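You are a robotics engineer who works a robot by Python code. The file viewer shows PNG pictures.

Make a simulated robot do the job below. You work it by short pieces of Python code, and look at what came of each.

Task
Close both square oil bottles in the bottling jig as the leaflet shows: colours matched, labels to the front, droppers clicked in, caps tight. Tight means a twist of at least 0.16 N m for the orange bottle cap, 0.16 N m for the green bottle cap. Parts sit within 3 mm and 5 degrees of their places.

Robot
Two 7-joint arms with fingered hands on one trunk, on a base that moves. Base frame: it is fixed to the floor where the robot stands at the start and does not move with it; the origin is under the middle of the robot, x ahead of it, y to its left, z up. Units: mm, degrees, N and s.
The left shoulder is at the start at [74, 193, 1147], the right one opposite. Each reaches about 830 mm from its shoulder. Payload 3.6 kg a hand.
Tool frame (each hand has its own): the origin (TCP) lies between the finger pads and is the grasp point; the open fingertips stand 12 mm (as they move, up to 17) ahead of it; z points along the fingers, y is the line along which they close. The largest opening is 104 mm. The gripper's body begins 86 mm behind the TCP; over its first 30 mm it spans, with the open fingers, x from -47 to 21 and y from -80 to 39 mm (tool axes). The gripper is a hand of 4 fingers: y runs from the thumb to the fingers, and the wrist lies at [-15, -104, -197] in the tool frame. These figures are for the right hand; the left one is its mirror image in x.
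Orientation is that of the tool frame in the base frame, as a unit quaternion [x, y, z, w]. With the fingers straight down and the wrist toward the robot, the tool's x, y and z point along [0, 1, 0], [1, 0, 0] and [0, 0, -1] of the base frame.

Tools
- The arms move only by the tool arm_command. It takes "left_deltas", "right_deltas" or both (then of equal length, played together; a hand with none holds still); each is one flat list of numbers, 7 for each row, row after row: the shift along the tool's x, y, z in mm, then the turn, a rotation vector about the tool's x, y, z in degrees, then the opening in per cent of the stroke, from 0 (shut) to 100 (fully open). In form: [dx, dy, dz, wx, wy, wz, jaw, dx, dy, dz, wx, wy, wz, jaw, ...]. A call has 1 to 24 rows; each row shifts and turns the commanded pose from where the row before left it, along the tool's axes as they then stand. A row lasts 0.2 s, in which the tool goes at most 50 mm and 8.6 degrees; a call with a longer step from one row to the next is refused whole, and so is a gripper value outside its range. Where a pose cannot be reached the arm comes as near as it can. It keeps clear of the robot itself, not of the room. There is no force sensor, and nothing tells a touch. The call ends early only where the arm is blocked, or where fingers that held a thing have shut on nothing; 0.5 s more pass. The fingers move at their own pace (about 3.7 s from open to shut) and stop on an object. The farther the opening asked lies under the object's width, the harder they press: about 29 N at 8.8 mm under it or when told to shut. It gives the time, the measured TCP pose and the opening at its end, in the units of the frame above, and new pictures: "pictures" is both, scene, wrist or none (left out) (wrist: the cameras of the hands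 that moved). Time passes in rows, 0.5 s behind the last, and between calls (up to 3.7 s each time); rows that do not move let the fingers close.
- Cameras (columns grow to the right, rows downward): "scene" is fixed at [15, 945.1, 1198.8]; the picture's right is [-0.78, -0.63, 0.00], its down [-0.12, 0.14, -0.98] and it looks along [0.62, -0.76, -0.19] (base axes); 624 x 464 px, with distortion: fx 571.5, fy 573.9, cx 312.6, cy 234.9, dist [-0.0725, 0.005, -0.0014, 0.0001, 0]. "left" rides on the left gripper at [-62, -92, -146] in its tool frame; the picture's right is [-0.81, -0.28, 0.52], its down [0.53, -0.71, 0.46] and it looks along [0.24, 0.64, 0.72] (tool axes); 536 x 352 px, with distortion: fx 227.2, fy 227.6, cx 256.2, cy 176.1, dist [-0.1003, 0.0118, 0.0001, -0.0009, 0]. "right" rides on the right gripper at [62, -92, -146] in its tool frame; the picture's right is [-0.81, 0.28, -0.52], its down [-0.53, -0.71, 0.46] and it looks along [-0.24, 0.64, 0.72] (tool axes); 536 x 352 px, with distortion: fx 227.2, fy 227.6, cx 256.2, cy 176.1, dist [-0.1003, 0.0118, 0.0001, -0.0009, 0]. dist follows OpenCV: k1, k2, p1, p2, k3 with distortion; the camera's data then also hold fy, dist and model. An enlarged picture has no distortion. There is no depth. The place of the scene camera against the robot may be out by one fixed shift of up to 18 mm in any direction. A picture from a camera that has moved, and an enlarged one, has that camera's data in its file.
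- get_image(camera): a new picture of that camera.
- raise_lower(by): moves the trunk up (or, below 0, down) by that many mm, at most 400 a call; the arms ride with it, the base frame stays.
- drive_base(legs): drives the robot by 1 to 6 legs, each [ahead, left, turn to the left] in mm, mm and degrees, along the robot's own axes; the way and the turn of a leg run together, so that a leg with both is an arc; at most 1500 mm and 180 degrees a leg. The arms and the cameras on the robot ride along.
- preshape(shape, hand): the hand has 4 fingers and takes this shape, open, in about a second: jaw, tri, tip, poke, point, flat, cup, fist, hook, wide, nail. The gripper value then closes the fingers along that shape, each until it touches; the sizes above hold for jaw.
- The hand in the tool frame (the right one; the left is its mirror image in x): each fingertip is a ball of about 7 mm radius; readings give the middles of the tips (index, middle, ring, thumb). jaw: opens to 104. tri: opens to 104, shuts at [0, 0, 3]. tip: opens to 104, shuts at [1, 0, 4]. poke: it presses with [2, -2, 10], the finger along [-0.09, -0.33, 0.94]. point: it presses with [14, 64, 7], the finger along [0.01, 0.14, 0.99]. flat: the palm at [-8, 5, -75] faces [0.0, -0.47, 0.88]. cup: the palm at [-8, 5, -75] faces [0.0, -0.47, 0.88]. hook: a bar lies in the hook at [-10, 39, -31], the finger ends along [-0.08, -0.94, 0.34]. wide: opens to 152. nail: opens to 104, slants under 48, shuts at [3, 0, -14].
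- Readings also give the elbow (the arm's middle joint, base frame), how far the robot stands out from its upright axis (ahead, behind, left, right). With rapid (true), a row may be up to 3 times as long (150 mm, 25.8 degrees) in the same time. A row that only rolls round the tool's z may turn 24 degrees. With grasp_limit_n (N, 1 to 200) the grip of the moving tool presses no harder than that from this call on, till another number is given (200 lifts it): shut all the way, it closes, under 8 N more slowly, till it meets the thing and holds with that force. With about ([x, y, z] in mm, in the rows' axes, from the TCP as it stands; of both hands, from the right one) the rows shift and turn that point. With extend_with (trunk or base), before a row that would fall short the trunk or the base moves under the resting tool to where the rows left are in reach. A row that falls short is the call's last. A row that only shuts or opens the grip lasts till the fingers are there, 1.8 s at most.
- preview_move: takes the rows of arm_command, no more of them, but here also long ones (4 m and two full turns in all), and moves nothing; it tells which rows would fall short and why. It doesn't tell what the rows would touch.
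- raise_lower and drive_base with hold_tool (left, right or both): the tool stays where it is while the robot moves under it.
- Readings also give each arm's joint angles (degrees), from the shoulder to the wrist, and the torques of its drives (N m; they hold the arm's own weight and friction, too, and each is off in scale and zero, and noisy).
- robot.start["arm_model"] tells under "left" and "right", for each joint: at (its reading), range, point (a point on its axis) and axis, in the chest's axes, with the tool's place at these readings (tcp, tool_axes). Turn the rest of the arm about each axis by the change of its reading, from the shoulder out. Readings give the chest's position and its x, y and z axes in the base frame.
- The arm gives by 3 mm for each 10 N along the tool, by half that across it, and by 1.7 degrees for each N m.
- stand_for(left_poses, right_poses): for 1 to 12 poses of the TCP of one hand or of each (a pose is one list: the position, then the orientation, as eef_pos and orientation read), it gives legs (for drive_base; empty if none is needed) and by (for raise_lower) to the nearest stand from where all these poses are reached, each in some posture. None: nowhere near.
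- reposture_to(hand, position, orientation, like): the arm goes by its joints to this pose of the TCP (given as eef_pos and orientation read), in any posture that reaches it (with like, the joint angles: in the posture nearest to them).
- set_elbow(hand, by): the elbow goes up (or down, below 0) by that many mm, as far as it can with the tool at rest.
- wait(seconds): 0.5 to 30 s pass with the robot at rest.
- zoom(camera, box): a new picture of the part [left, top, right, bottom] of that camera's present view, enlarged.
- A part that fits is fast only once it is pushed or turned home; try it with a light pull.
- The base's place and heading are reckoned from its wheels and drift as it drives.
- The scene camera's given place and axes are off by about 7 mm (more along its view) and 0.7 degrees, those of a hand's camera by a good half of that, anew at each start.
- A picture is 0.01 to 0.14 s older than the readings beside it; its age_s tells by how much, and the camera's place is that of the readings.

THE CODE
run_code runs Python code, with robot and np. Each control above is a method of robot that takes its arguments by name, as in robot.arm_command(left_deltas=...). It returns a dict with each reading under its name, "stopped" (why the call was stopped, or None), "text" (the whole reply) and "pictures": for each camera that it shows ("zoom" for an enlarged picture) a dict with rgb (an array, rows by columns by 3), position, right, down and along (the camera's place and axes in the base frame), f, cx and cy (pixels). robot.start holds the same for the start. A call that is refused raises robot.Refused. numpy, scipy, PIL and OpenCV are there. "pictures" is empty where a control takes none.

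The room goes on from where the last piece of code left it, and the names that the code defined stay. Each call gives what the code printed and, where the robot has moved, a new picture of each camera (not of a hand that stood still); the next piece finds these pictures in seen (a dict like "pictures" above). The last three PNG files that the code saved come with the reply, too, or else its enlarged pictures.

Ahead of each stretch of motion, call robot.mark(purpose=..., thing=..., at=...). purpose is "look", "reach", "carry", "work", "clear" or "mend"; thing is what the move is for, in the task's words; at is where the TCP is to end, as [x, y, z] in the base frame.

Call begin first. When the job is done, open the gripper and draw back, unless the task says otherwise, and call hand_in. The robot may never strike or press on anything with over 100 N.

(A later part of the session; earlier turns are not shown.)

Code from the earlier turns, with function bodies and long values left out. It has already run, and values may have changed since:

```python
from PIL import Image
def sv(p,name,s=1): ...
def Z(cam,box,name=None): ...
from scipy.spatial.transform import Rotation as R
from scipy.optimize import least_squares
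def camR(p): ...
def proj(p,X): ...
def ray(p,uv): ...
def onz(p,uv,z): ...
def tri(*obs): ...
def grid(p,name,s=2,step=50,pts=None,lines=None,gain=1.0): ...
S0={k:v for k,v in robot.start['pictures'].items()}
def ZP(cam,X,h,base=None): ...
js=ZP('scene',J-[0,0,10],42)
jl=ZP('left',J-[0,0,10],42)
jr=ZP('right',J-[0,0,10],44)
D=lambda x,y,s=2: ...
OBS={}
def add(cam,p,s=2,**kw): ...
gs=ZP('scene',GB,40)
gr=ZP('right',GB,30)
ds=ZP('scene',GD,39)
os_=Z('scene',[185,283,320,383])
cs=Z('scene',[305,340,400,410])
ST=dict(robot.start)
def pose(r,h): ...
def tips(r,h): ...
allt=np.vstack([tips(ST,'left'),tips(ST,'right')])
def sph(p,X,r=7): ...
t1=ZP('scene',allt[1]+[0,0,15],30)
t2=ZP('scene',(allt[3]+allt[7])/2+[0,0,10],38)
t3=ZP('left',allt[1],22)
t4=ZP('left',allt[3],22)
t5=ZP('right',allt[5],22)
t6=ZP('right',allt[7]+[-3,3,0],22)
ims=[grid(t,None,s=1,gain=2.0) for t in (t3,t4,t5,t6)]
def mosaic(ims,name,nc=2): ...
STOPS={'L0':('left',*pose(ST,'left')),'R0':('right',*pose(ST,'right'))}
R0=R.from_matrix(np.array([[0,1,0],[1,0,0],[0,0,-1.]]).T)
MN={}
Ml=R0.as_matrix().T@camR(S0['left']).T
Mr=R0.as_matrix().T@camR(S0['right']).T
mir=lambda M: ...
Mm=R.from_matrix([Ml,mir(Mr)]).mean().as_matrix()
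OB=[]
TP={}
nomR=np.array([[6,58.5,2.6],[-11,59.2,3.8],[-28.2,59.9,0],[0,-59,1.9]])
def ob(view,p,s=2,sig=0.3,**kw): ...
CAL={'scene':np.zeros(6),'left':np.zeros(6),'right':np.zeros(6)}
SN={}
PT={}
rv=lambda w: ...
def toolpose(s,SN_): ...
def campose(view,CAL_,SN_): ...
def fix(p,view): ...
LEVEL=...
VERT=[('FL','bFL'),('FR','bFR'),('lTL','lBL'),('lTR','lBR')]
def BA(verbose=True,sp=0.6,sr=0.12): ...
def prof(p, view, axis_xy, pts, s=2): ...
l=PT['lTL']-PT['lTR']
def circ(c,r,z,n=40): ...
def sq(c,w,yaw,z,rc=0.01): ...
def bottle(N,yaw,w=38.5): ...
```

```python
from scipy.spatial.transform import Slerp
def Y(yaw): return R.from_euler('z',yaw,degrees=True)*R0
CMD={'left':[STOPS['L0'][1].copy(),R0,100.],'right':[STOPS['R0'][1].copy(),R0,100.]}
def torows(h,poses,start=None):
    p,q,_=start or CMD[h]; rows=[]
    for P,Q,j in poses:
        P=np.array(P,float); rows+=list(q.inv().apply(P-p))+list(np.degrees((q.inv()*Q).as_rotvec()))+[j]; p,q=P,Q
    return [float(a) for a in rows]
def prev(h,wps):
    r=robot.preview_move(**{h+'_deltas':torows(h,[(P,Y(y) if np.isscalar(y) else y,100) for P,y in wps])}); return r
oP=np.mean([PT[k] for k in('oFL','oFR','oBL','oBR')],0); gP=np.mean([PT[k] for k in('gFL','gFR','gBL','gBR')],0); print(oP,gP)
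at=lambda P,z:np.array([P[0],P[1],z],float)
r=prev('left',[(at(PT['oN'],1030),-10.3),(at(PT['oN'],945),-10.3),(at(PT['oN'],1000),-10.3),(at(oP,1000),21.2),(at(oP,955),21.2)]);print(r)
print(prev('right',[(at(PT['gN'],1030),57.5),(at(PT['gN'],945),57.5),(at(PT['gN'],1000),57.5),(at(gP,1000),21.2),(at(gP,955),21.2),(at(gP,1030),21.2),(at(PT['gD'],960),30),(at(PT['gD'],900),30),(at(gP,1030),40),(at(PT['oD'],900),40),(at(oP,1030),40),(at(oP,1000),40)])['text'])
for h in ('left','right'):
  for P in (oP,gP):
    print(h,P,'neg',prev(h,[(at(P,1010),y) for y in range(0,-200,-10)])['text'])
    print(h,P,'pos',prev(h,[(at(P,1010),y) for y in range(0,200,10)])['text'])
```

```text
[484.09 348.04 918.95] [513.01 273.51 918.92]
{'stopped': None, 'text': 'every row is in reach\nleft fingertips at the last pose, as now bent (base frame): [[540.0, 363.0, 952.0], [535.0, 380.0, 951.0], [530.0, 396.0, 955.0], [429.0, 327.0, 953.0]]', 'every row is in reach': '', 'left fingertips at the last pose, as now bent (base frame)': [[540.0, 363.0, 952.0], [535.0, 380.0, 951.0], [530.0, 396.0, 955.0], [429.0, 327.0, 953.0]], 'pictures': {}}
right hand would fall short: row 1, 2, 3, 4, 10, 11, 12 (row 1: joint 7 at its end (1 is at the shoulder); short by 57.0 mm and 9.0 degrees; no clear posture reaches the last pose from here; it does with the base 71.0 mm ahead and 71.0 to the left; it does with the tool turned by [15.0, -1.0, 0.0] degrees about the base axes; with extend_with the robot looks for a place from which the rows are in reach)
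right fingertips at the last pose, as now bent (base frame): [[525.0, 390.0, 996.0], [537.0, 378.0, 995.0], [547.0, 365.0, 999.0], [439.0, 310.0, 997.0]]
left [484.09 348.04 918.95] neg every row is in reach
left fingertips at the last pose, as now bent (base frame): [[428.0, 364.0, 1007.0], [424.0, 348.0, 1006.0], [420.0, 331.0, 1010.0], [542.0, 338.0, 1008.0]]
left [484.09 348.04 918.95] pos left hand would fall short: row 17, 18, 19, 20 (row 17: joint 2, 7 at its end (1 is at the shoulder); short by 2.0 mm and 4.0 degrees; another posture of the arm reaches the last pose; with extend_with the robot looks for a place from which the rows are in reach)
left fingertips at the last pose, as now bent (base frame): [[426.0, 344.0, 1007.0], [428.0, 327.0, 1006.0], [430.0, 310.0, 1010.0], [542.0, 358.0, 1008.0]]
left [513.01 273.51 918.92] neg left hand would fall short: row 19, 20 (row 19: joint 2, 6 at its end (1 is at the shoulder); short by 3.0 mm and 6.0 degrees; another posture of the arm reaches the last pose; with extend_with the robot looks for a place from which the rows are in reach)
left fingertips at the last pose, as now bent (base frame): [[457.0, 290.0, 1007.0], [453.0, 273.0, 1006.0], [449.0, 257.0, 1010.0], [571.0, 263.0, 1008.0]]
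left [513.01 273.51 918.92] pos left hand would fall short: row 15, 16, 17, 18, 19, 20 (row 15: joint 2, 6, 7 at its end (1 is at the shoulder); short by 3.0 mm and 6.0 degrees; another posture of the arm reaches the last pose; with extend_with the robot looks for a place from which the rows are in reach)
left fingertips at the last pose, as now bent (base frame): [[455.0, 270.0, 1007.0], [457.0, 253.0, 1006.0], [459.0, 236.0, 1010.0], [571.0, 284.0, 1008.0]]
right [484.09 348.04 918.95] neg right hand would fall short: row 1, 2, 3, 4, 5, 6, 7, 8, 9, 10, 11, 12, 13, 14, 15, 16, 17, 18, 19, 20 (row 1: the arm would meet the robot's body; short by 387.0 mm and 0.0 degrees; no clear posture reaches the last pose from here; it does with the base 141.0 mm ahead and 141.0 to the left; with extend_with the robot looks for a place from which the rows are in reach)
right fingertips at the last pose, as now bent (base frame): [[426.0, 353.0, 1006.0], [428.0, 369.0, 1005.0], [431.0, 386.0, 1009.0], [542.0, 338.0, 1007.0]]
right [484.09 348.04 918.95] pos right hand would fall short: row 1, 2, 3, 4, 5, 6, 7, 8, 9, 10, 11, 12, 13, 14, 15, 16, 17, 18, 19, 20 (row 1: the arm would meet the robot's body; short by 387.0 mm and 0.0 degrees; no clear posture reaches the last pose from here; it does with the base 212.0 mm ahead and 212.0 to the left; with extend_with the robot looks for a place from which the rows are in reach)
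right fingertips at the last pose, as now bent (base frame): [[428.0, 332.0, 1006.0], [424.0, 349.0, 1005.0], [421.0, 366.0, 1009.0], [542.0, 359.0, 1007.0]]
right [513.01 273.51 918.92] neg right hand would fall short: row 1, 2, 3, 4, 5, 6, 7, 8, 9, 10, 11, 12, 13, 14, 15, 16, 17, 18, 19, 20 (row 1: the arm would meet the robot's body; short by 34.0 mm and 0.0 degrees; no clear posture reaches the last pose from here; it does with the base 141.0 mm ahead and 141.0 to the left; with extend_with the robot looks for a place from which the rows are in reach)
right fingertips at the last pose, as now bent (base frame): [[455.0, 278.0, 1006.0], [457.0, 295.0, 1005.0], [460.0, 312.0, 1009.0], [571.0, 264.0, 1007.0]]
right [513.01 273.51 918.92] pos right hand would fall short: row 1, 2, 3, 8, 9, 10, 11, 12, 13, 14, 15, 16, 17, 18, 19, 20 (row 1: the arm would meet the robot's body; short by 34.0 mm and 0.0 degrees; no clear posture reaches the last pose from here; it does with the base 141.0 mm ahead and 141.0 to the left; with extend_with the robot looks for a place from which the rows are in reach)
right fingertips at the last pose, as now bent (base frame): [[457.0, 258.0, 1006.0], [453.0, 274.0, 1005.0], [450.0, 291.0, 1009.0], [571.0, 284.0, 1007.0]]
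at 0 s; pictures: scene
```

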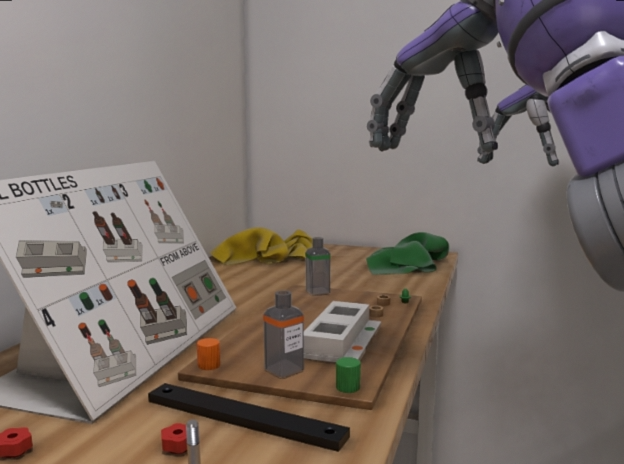

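```python
print('leaflet top right',tri((fix(S0['scene'],'scene'),(155,162)),(fix(S0['left'],'L0'),(218,30))))
print('leaflet bottom left',onz(fix(S0['scene'],'scene'),(94,417),873))
base=[(at(PT['oN'],1030),-10.3),(at(PT['oN'],945),-10.3),(at(PT['oN'],1000),-10.3),(at(oP,1000),21.2),(at(oP,955),21.2),(at(oP,1030),21.2)]
for y0 in (57.5,-32.5):
    print(y0,prev('left',base+[(at(PT['gN'],1030),y0),(at(PT['gN'],945),y0),(at(PT['gN'],1000),y0),(at(gP,1000),y0-36.3),(at(gP,955),y0-36.3)])['text'].split('\n')[0])
for n in ('gD','oD','oC','gC'):
  for y in (-40,-20,0,20,45,70,100,130):
    print(n,y,prev('left',base+[(at(gP,1030),21),(at(PT[n],1000),y),(at(PT[n],900),y)])['text'].split('\n')[0][:150])
```

```text
leaflet top right (array([ 882.38,  341.73, 1133.87]), array([0., 0.]))
leaflet bottom left [588.24 654.94 873.  ]
57.5 left hand would fall short: row 7, 8, 9, 10 (row 7: joint 2 at its end (1 is at the shoulder); short by 86.0 mm and 11.0 degrees; another posture of the arm reaches the last pose; with extend_with the robot looks for a place from which the rows are in reach)
-32.5 every row is in reach
gD -40 every row is in reach
gD -20 every row is in reach
gD 0 every row is in reach
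gD 20 every row is in reach
gD 45 left hand would fall short: row 8, 9 (row 8: joint 2 at its end (1 is at the shoulder); short by 38.0 mm and 5.0 degrees; another posture of the arm r
gD 70 left hand would fall short: row 8, 9 (row 8: joint 2, 6 at its end (1 is at the shoulder); short by 61.0 mm and 15.0 degrees; another posture of the a
gD 100 left hand would fall short: row 8, 9 (row 8: joint 2, 6 at its end (1 is at the shoulder); short by 84.0 mm and 34.0 degrees; another posture of the a
gD 130 left hand would fall short: row 8, 9 (row 8: joint 2, 6 at its end (1 is at the shoulder); short by 99.0 mm and 55.0 degrees; another posture of the a
oD -40 every row is in reach
oD -20 every row is in reach
oD 0 every row is in reach
oD 20 every row is in reach
oD 45 every row is in reach
oD 70 left hand would fall short: row 8, 9 (row 8: joint 2 at its end (1 is at the shoulder); short by 14.0 mm and 4.0 degrees; another posture of the arm r
oD 100 left hand would fall short: row 8, 9 (row 8: joint 2 at its end (1 is at the shoulder); short by 41.0 mm and 22.0 degrees; another posture of the arm 
oD 130 left hand would fall short: row 8, 9 (row 8: joint 2, 6 at its end (1 is at the shoulder); short by 58.0 mm and 44.0 degrees; no clear posture reaches
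oC -40 every row is in reach
oC -20 every row is in reach
oC 0 every row is in reach
oC 20 every row is in reach
oC 45 every row is in reach
oC 70 every row is in reach
oC 100 every row is in reach
oC 130 every row is in reach
gC -40 every row is in reach
gC -20 every row is in reach
gC 0 every row is in reach
gC 20 every row is in reach
gC 45 every row is in reach
gC 70 every row is in reach
gC 100 every row is in reach
gC 130 every row is in reach
at 0 s; pictures: scene
```

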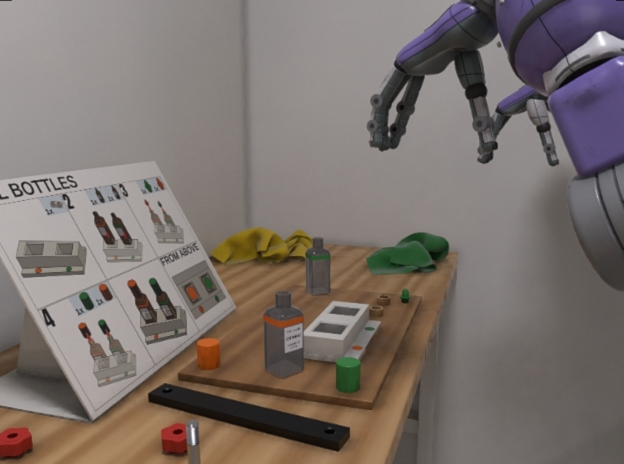

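```python
LOG=[]
def yaw_of(q):
    y=q.apply([0,1,0]); return np.degrees(np.arctan2(y[1],y[0]))
YAW={'left':0.,'right':0.}
def plan(h,wps,blend=40,vmax=42,vend=8,acc=12,wmax=8.0):
    """wps: (pos,yaw,jaw); rounded corners, eased speed -> list of (pos,yaw,jaw) rows"""
    W=[np.r_[CMD[h][0],YAW[h],CMD[h][2]]]+[np.r_[np.array(p,float),y,j] for p,y,j in wps]
    k=vmax/wmax
    L=lambda d:np.maximum(np.linalg.norm(d[...,:3],axis=-1),np.abs(d[...,3])*k)
    pts=[W[0]]
    for i in range(1,len(W)-1):
        a,b,c=W[i-1],W[i],W[i+1]; bl=blend[i-1] if isinstance(blend,(list,tuple)) else blend
        fa=min(.5 if i>1 else .9,bl/max(L(b-a),1e-6)); fc=min(.5 if i<len(W)-2 else .9,bl/max(L(c-b),1e-6))
        p0=b+(a-b)*fa; p2=b+(c-b)*fc
        for t in np.linspace(0,1,21): pts.append((1-t)**2*p0+2*t*(1-t)*b+t*t*p2)
    pts=np.array(pts+[W[-1]]); s=np.r_[0,np.cumsum(L(np.diff(pts,axis=0))+1e-9)]; S=s[-1]
    n=1
    while True:
        i=np.arange(n); v=np.minimum(np.minimum(vend+acc*i,vend+acc*(n-1-i)*0.7),vmax)
        if v.sum()>=S: break
        n+=1
    ss=np.cumsum(v)*S/v.sum()
    return [(np.array([np.interp(x,s,pts[:,c]) for c in range(3)]),np.interp(x,s,pts[:,3]),float(np.interp(x,s,pts[:,4]))) for x in ss]
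def report(r,h='left'):
    p,q=pose(r,h); e=np.degrees((q*CMD[h][1].inv()).as_rotvec())
    print('t',r['t'],'stopped',r['stopped'],'| cmd',CMD[h][0],round(YAW[h],1),'| meas-cmd',p-CMD[h][0],'rot',e,'| w',r[h+'_gripper_width'])
    print(' tips',r[h+'_fingertips']); print(' q',r[h+'_joint angles'],'tau',r[h+'_joint torques'],'elbow',r[h+'_elbow'],'chest',r.get('chest position'))
def run(h,rows,quiet=False,**kw):
    global LAST
    for i in range(0,len(rows),24):
        ch=rows[i:i+24]; ps=[(r_[0],(Y(r_[1]) if len(r_)<4 else R.from_rotvec(np.radians(r_[3]))*Y(r_[1])),r_[2]) for r_ in ch]
        r=robot.arm_command(**{h+'_deltas':torows(h,ps)},**kw)
        CMD[h]=[np.array(ps[-1][0],float),ps[-1][1],ps[-1][2]]; YAW[h]=float(ch[-1][1]); LAST=r; LOG.append((h,list(CMD[h]),r))
        if r['stopped']: print(r['text']); break
    if not quiet: report(r,h)
    return r
def go(h,wps,lim=None,**kw):
    return run(h,plan(h,wps,**kw),**({'grasp_limit_n':lim} if lim else {}))
G=at(PT['gN'],951)
robot.mark(purpose='reach',thing='green bottle',at=G.tolist())
r=robot.preshape(shape='tri',hand='left'); print(r['text'])
rows=plan('left',[(at(G,1055),-32.5,70),(G,-32.5,66)],blend=45)
print(len(rows),robot.preview_move(left_deltas=torows('left',[(p,Y(y),j) for p,y,j in rows]))['text'])
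r=run('left',rows)
```

```text
t: 0.9
left_eef_pos: [310.4, 386.4, 1179.7]
left_orientation: [0.707, 0.707, 0.001, -0.001]
left_gripper_width: 102.0
left_shape: tri
left_fingertips: [[-8.9, 57.9, 2.6], [8.4, 59.0, 4.3], [24.5, -6.5, -51.5], [-0.1, -58.7, 1.5]]
left_joint angles: [13.0, 83.7, 77.7, 123.2, 100.3, -111.9, 29.3]
left_joint torques: [2.26, 10.54, 2.76, -2.13, -0.27, 0.63, 0.13]
left_elbow: [79.7, 507.5, 1140.8]
right_eef_pos: [355.7, 4.9, 1143.0]
right_orientation: [0.708, 0.707, 0.0, 0.0]
right_gripper_width: 103.8
right_shape: jaw
right_fingertips: [[5.9, 58.5, 1.9], [-11.1, 58.9, 3.3], [-28.4, 59.8, 0.0], [0.1, -59.1, 2.2]]
right_joint angles: [140.3, 19.0, -64.5, 127.3, -90.8, 115.2, -75.4]
right_joint torques: [10.55, 0.98, 4.92, -2.03, -0.53, 0.19, -0.1]
right_elbow: [355.5, -269.9, 1263.0]
trunk travel left (down, up): [-380.0, 156.0]
robot x, y, heading: [0.3, -1.5, -0.3]
stands out: [431.0, 264.0, 570.0, 340.0]
chest position: [57.4, -0.7, 1157.0]
chest axes: [[0.8683, 0.0, -0.4961], [0.0, 1.0, 0.0], [0.4961, 0.0, 0.8683]]
17 every row is in reach
left fingertips at the last pose, as now bent (base frame): [[723.0, 92.0, 947.0], [734.0, 107.0, 946.0], [687.0, 156.0, 1001.0], [630.0, 162.0, 948.0]]
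t 4.8 stopped None | cmd [679.5  130.63 951.  ] -32.5 | meas-cmd [-0.4   0.57 -1.1 ] rot [-0.16  0.05 -0.17] | w 72.2
 tips [[-8.2, 41.8, 4.2], [9.1, 42.1, 3.4], [25.1, -7.0, -55.6], [-0.6, -42.7, 3.6]]
 q [-52.6, 146.4, 76.1, 70.1, 97.4, -46.0, 3.4] tau [12.88, 0.33, 4.88, -1.09, 0.01, 0.7, 0.15] elbow [347.9, 342.2, 1179.2] chest [57.5, -0.7, 1157.0]
at 5 s; pictures: scene, left
```

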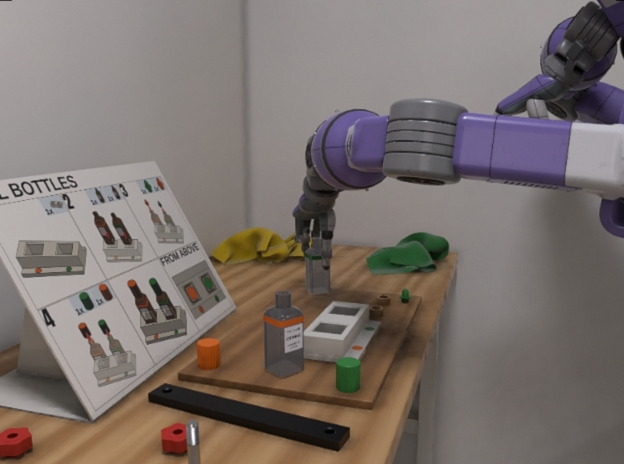

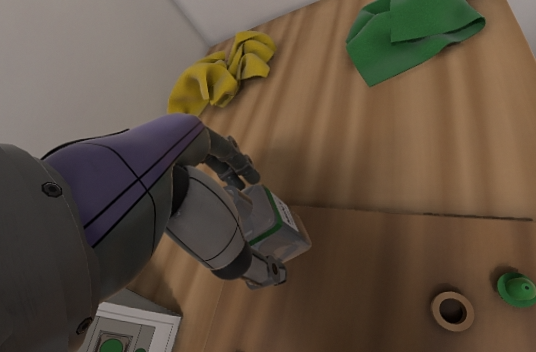

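```python
def newstop(name,r=None,h='left',pic=None):
    r=r or LAST; p,q=pose(r,h); pic=pic or robot.get_image(camera=h)['pictures'][h]
    M=camR(pic).T@MN[h][1].T; pc=pic['position']-M@MN[h][0]
    print(name,'eef',p,'from cam',pc,'rot diff',np.degrees((R.from_matrix(M)*q.inv()).as_rotvec()))
    STOPS[name]=(h,(p+pc)/2,R.from_matrix([M,q.as_matrix()]).mean()); return pic
def ZS(X,h=39): return fix(ZP('scene',X,h,fix(S0['scene'],'scene')),'scene')
RV='R0'
def ZR(X,h=29): return fix(ZP('right',X,h,fix(S0['right'],RV)),RV)
def ZL(X,s,h=29): return fix(ZP('left',X,h,fix(S0['left'],s)),s)
newstop('L1'); T=tips(LAST,'left'); print(T)
print({k:v for k,v in robot.get_image(camera='right')['pictures']['right'].items() if k in('position','along','right')},LAST['right_eef_pos'])
a=ZS(G);b=ZR(G);c=ZL(G-[0,0,10],'L1',75)
for p,n in((a,'a'),(b,'b'),(c,'c')): grid(p,n+'.png',step=0,gain=1.6,lines=[sph(p,X) for X in T]+bottle(PT['gN'],57.5,40))
l1a,l1b,l1c=a,b,c; l1d=ZL((PT['gD']+PT['r2'])/2,'L1',40); l1e=ZL(PT['Lg'],'L1',35)
```

```text
L1 eef [679.1 131.2 949.9] from cam [678.74 130.31 948.21] rot diff [-0.18 -0.06  0.07]
[[ 709.86  101.72  945.76]
 [ 719.45  116.13  946.51]
 [ 686.8   156.26 1005.43]
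 [ 642.83  153.73  946.27]]
{'position': array([ 262.9,   66.6, 1290.7]), 'right': array([ 0.27, -0.81,  0.52]), 'along': array([ 0.64, -0.25, -0.72])} [355.8, 4.9, 1143.0]
at 5 s; pictures: a.png, b.png, c.png
```

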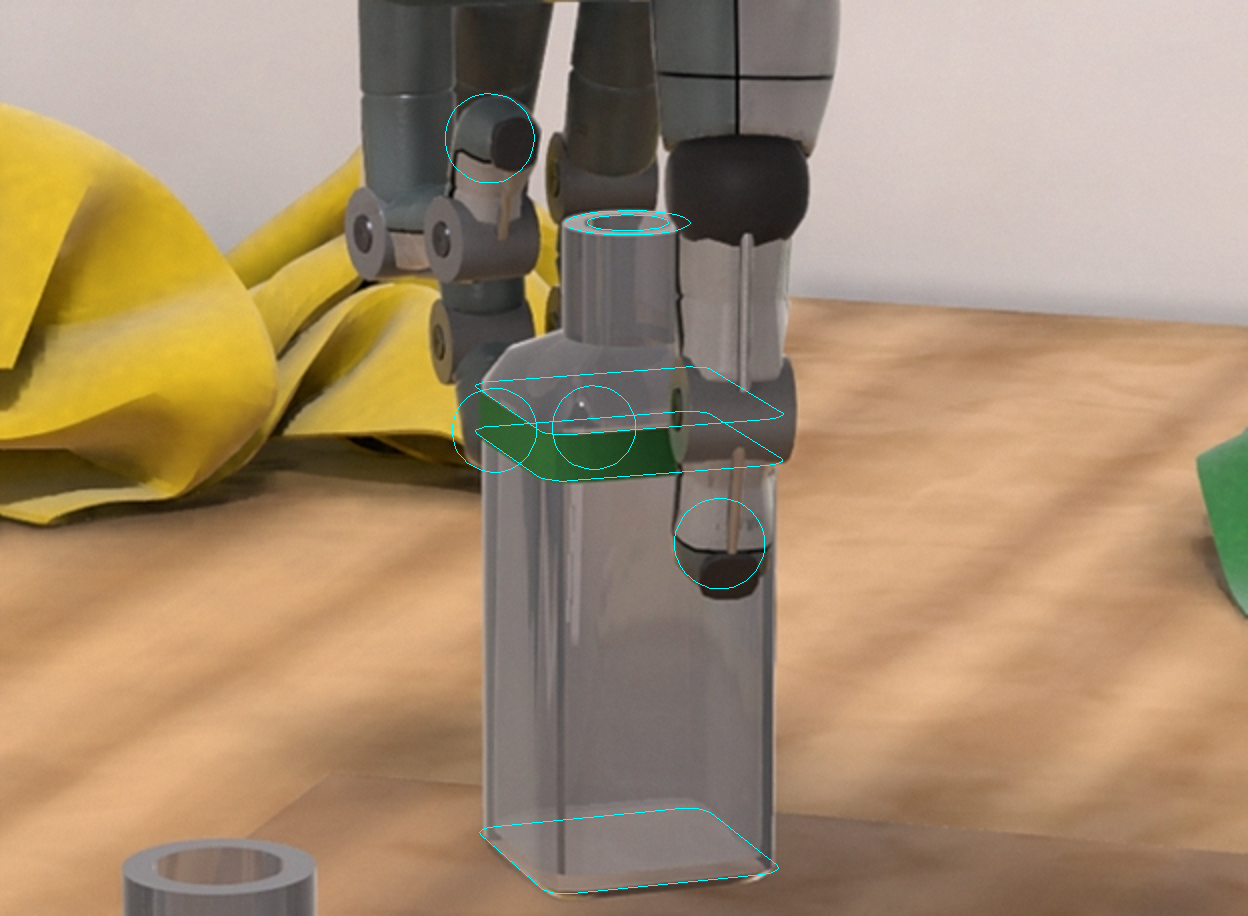

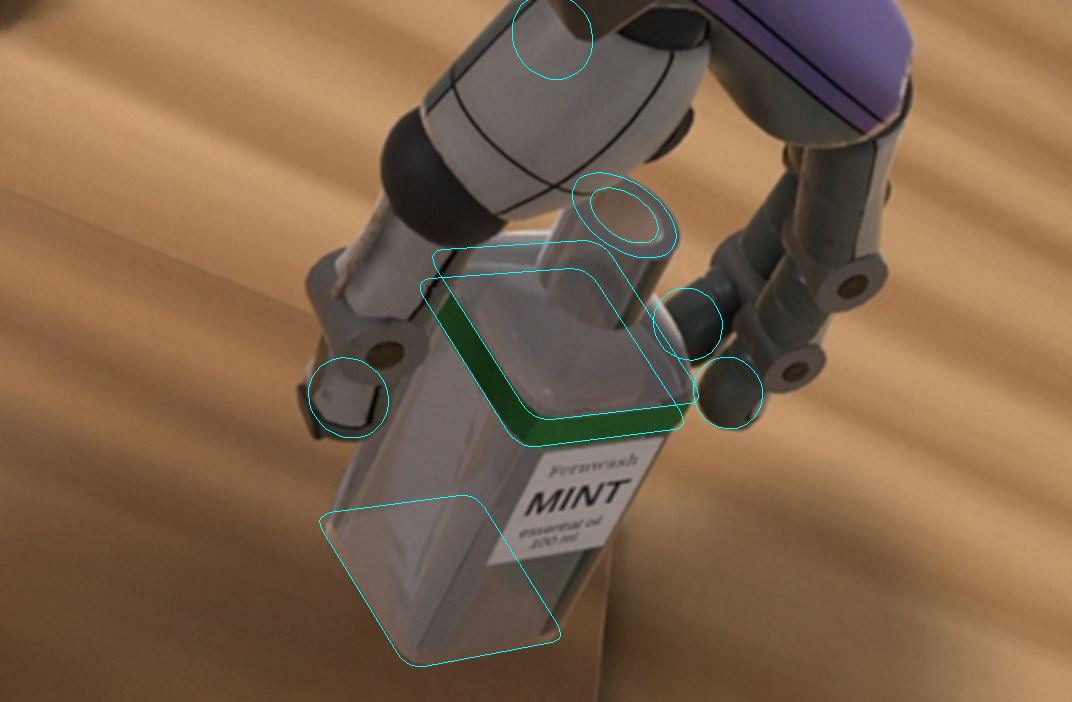

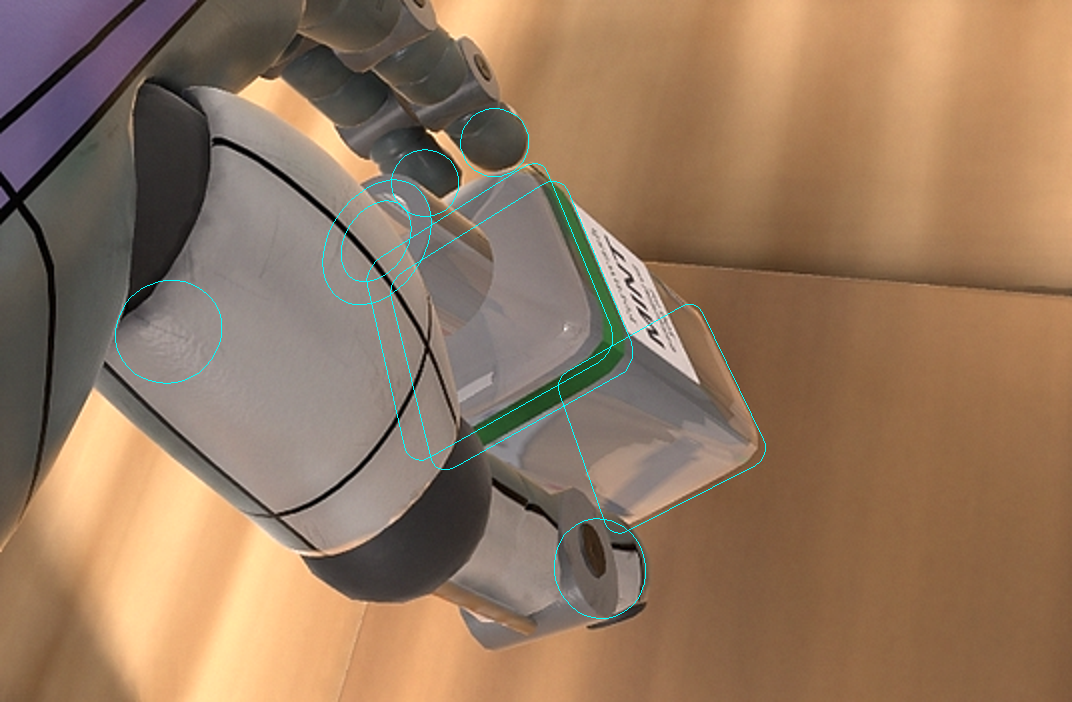

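```python
def grip(h,j,lim=None,n=1):
    return run(h,[(CMD[h][0],YAW[h],j)]*n,**({'grasp_limit_n':lim} if lim else {}))
r=grip('left',0,16)
T=tips(LAST,'left')
a=ZS(G);b=ZR(G)
for p,n in((a,'a'),(b,'b')): grid(p,n+'.png',step=0,gain=1.6,lines=[sph(p,X) for X in T]+bottle(PT['gN'],57.5,39.4))
mosaic([grid(l1d,None,pts=[PT['gD'],PT['r2']],gain=1.5),grid(l1e,None,pts=[PT['Lg'],PT['Lc'],PT['LF']],gain=1.5)],'c.png',1)
```

```text
t 7.3 stopped None | cmd [679.5  130.63 951.  ] -32.5 | meas-cmd [-0.5   0.47 -1.  ] rot [-0.16  0.05 -0.11] | w 34.0
 tips [[-8.4, 22.1, 4.9], [8.6, 23.8, 3.1], [25.0, -6.7, -60.6], [0.3, -25.7, 2.9]]
 q [-52.6, 146.4, 76.1, 70.1, 97.4, -46.1, 3.4] tau [13.39, 0.64, 5.21, -1.76, 0.02, 0.65, 0.16] elbow [347.9, 342.2, 1179.2] chest [57.5, -0.7, 1157.0]
at 7 s; pictures: scene, left, a.png, b.png, c.png
```

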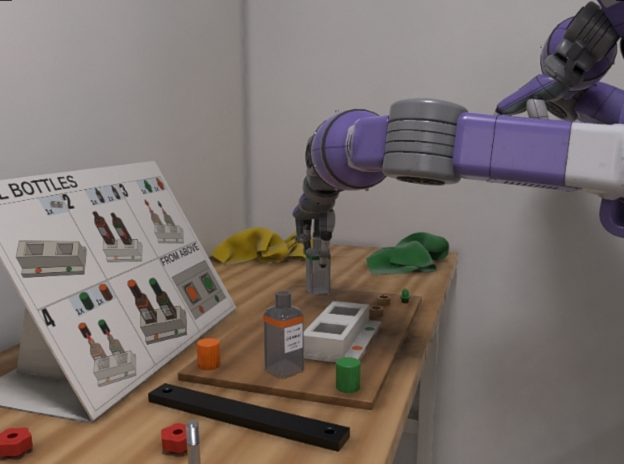

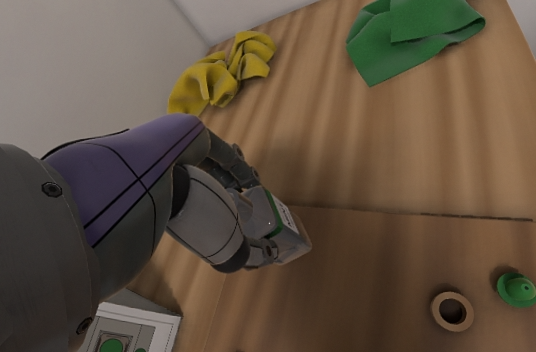

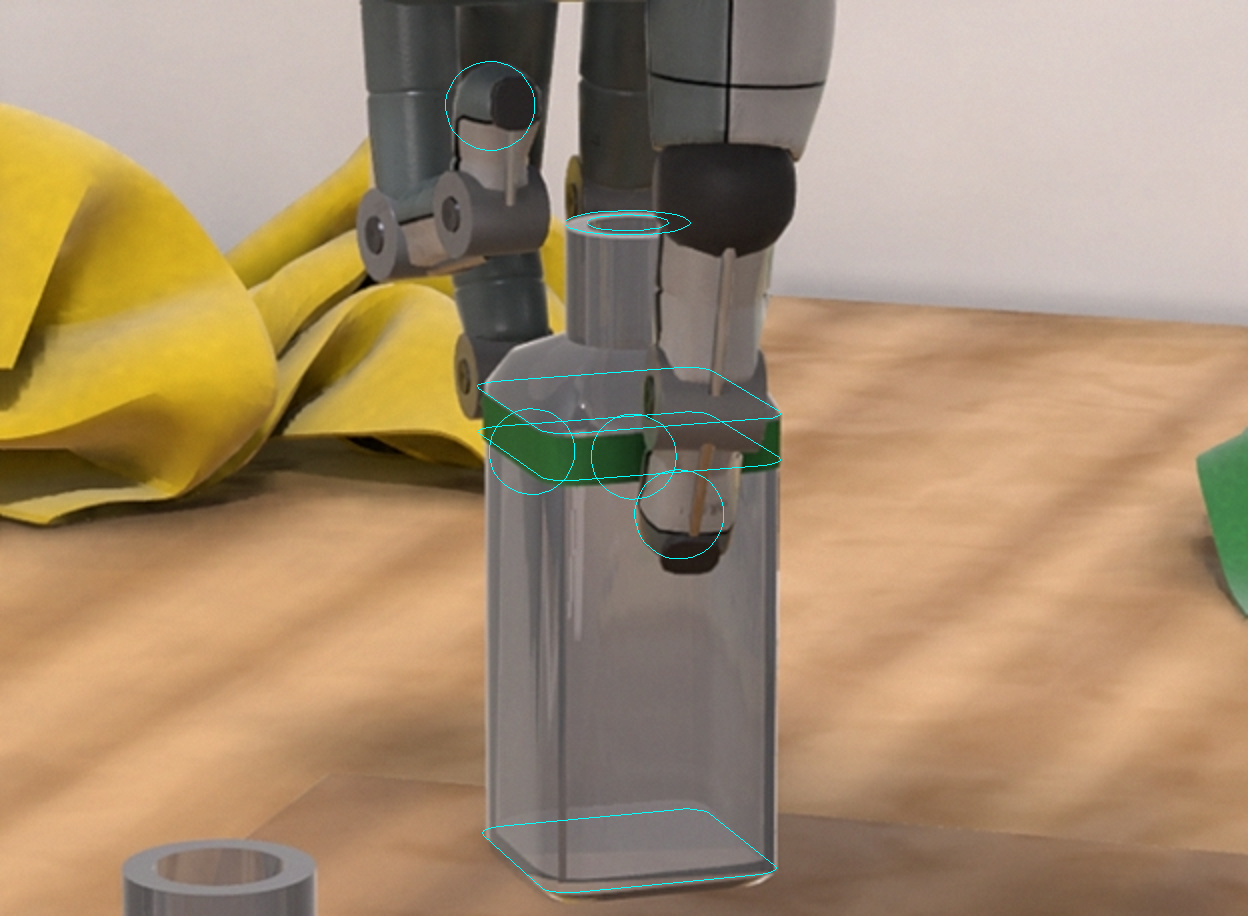

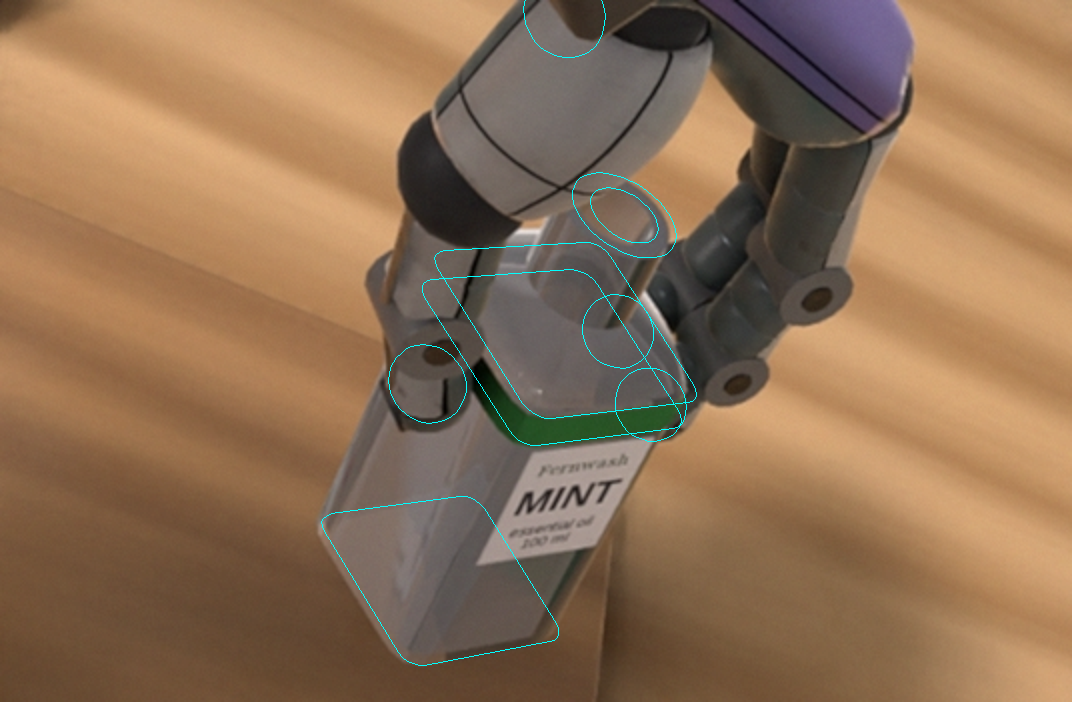

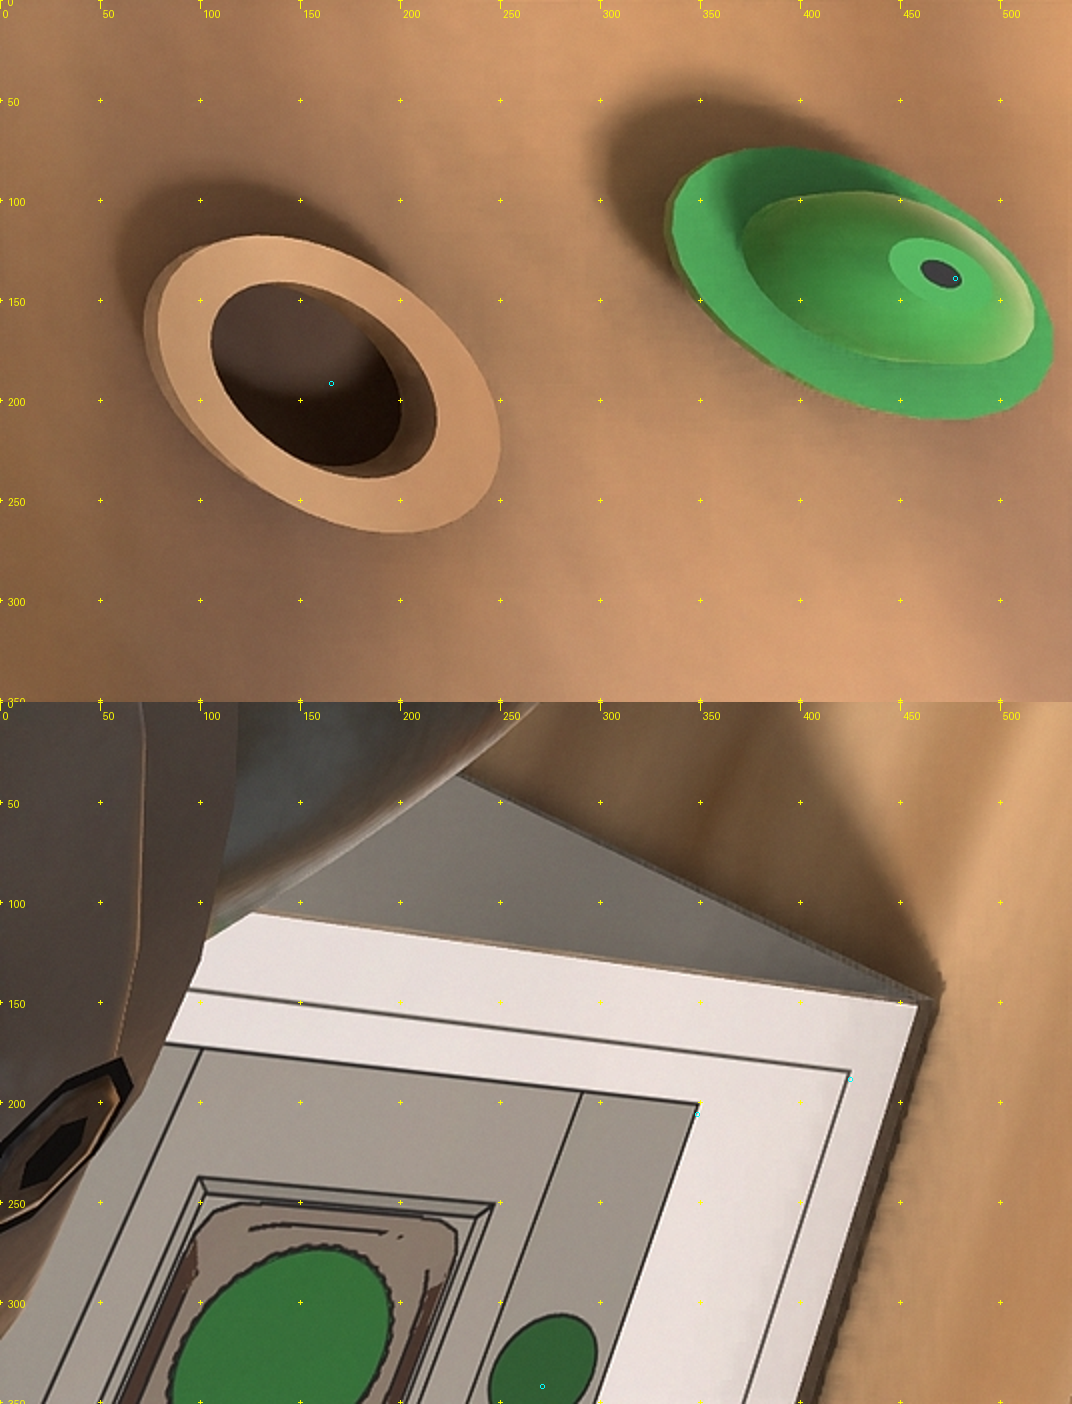

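```python
ob('L1',l1d,gD=(941,274),r2=(323,380)); ob('L1',l1e,LF=(850,1071-702),Lc=(699,1104-702))
ydir=lambda y:np.array([np.cos(np.radians(y)),np.sin(np.radians(y)),0])
xdir=lambda y:ydir(y+90)
H=at(gP,993)+1.8*ydir(-68.8)
robot.mark(purpose='carry',thing='green bottle',at=at(H,961).tolist())
r=go('left',[(at(G,1018),-32.5,0),(at(H,1018),-68.8,0),(H,-68.8,0)],blend=[35,20],vmax=36)
newstop('L2'); T=tips(LAST,'left')
a=ZS(at(gP,965),48);b=ZR(at(gP,965),48);c=ZL(at(gP,940),'L2',75)
for p,n in((a,'a'),(b,'b'),(c,'c')): grid(p,n+'.png',step=50,gain=1.6,lines=bottle(at(gP,988.9+42),21.2,39.4)+[sq(gP,44,21.2,918.9)])
```

```text
t: 9.5
left_eef_pos: [588.2, 207.2, 1016.5]
left_orientation: [0.948, 0.319, 0.002, -0.001]
left_gripper_width: 33.1
left_shape: tri
left_fingertips: [[-8.4, 22.1, 4.9], [8.6, 23.8, 3.1], [24.9, -4.7, -64.7], [0.3, -25.7, 2.9]]
left_joint angles: [-46.1, 126.2, 81.3, 86.2, 112.4, -58.9, -24.6]
left_joint torques: [11.2, 2.26, 5.79, -1.69, 0.21, 0.8, 0.13]
left_elbow: [279.5, 427.4, 1191.0]
right_eef_pos: [355.5, 5.0, 1141.4]
right_orientation: [0.708, 0.707, 0.0, 0.0]
right_gripper_width: 103.8
right_shape: jaw
right_fingertips: [[5.9, 58.5, 1.9], [-11.1, 58.9, 3.3], [-28.4, 59.8, 0.0], [0.1, -59.1, 2.2]]
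right_joint angles: [140.3, 19.0, -64.5, 127.3, -90.8, 115.2, -75.4]
right_joint torques: [10.34, 0.85, 5.07, -1.78, -0.5, 0.08, -0.12]
right_elbow: [354.4, -266.9, 1264.9]
left joints allow a turn about the tool's z of: [50.0, -110.0]
trunk travel left (down, up): [-380.0, 156.0]
robot x, y, heading: [0.4, -1.7, -0.3]
stands out: [644.0, 264.0, 495.0, 341.0]
chest position: [57.3, -1.0, 1156.6]
chest axes: [[0.8679, 0.0002, -0.4967], [0.0001, 1.0, 0.0005], [0.4967, -0.0005, 0.8679]]
stopped in row 9 (right hand): the arm was blocked (arm near the robot's body); the commanded pose is now the measured one
t 9.5 stopped stopped in row 9 (right hand): the arm was blocked (arm near the robot's body); the commanded pose is now the measured one | cmd [513.66 271.83 993.  ] -68.8 | meas-cmd [ 74.54 -64.63  23.5 ] rot [ 0.16 -0.2  16.  ] | w 33.1
 tips [[-8.4, 22.1, 4.9], [8.6, 23.8, 3.1], [24.9, -4.7, -64.7], [0.3, -25.7, 2.9]]
 q [-46.1, 126.2, 81.3, 86.2, 112.4, -58.9, -24.6] tau [11.2, 2.26, 5.79, -1.69, 0.21, 0.8, 0.13] elbow [279.5, 427.4, 1191.0] chest [57.3, -1.0, 1156.6]
L2 eef [ 588.2  207.2 1016.5] from cam [ 588.42  206.84 1016.37] rot diff [-0.08  0.06 -0.  ]
at 10 s; pictures: scene, left, a.png, b.png, c.png
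```

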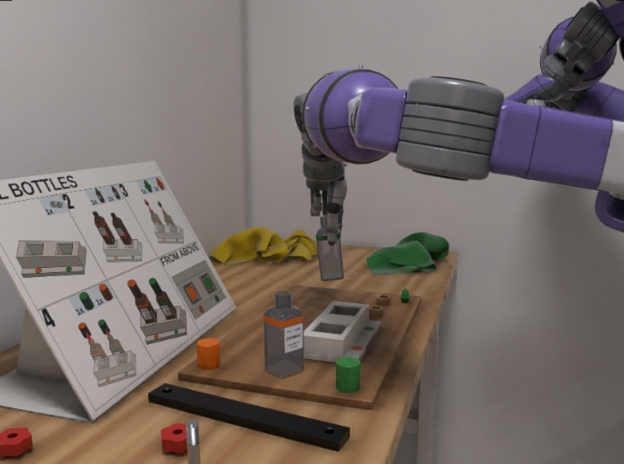

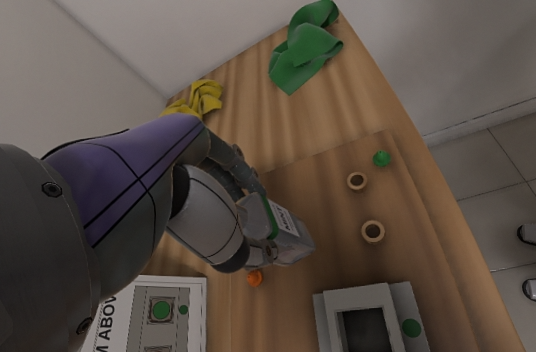

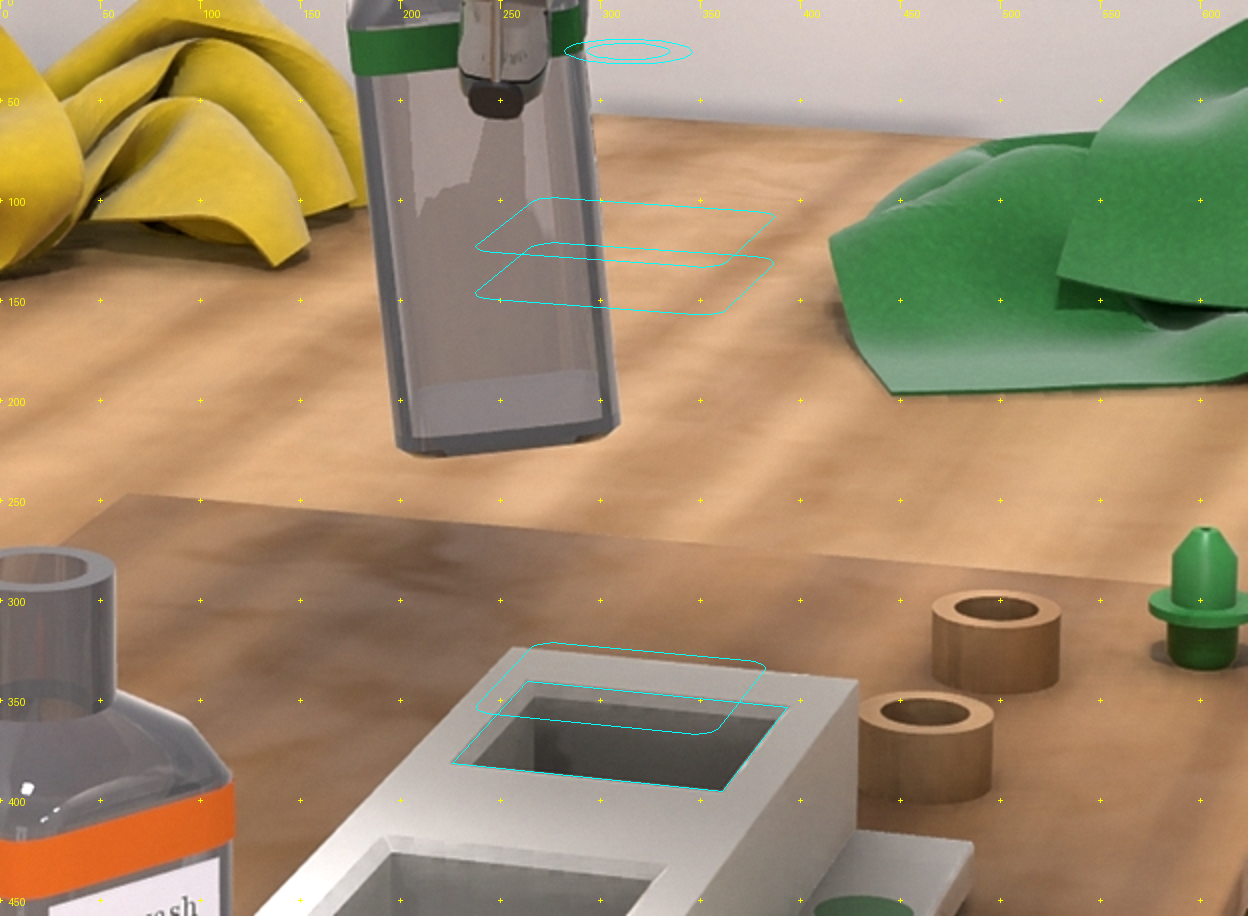

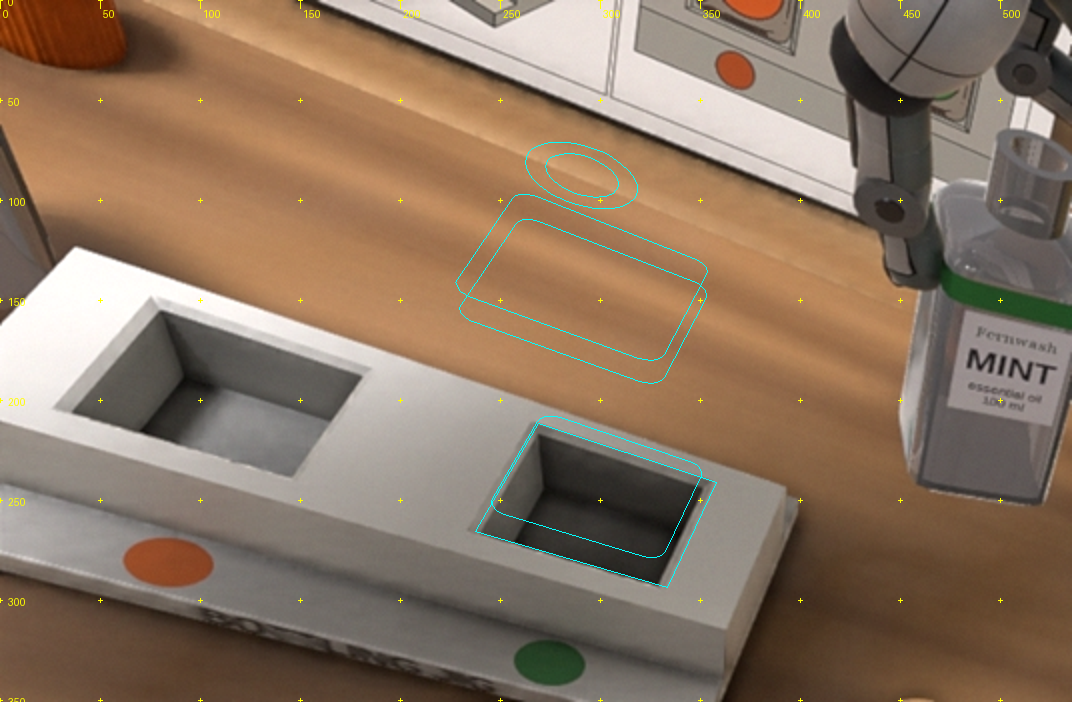

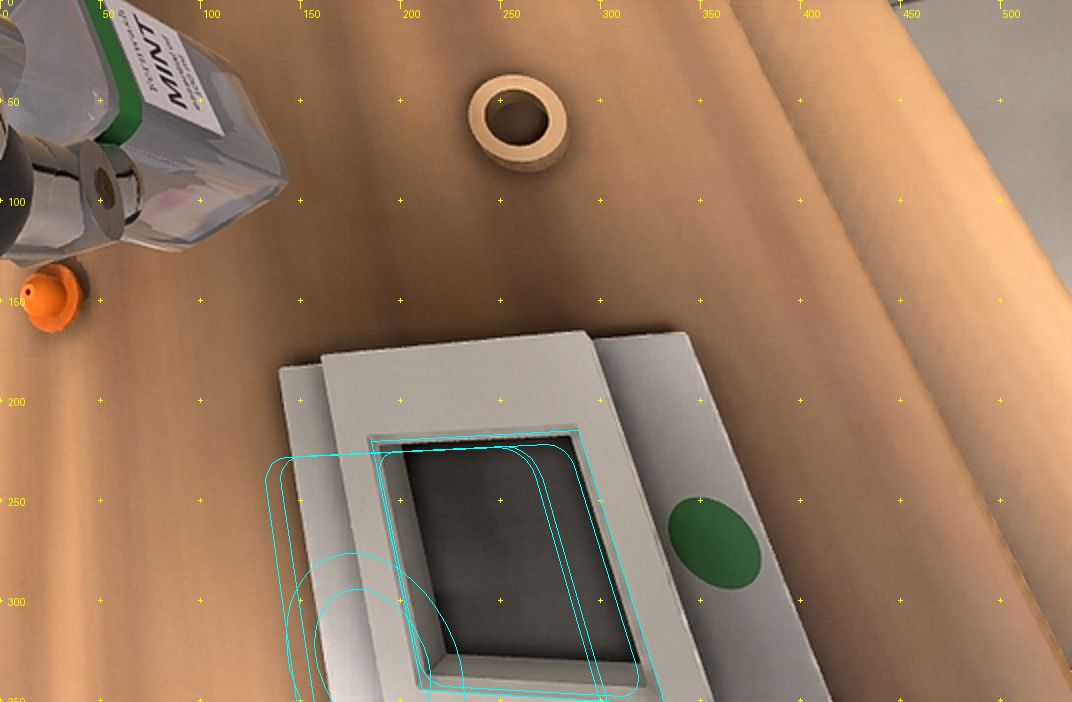

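```python
def resync(h,r=None):
    r=r or LAST; p,q=pose(r,h); CMD[h][0]=p; CMD[h][1]=q; y=yaw_of(q); YAW[h]=y+360*round((YAW[h]-y)/360)
resync('left'); resync('right'); CMD['left'][0]=STOPS['L2'][1].copy(); CMD['left'][1]=Y(YAW['left']); print(CMD['left'][0],YAW)
l2c=c
newstop('R1',h='right'); RV='R1'
B=CMD['left'][0]-[0,0,12]
a=ZS(B,42);b=ZR(B,35);c=ZL(B,'L2',60); rj=ZR(at(gP,900)+[30,-30,0],70)
for p,n in((a,'a'),): grid(p,n+'.png',step=50,gain=1.6)
mosaic([grid(b,None,gain=1.6),grid(c,None,gain=1.6)],'b.png',1); grid(rj,'c.png',gain=1.3,pts=[PT[k] for k in PT if k not in TP])
```

```text
[ 588.31  207.02 1016.43] {'left': np.float64(-52.80396580851031), 'right': np.float64(-0.08098342045851448)}
R1 eef [ 355.5    5.  1141.4] from cam [ 356.05    4.27 1143.1 ] rot diff [ 0.02  0.05 -0.04]
at 10 s; pictures: a.png, b.png, c.png
```

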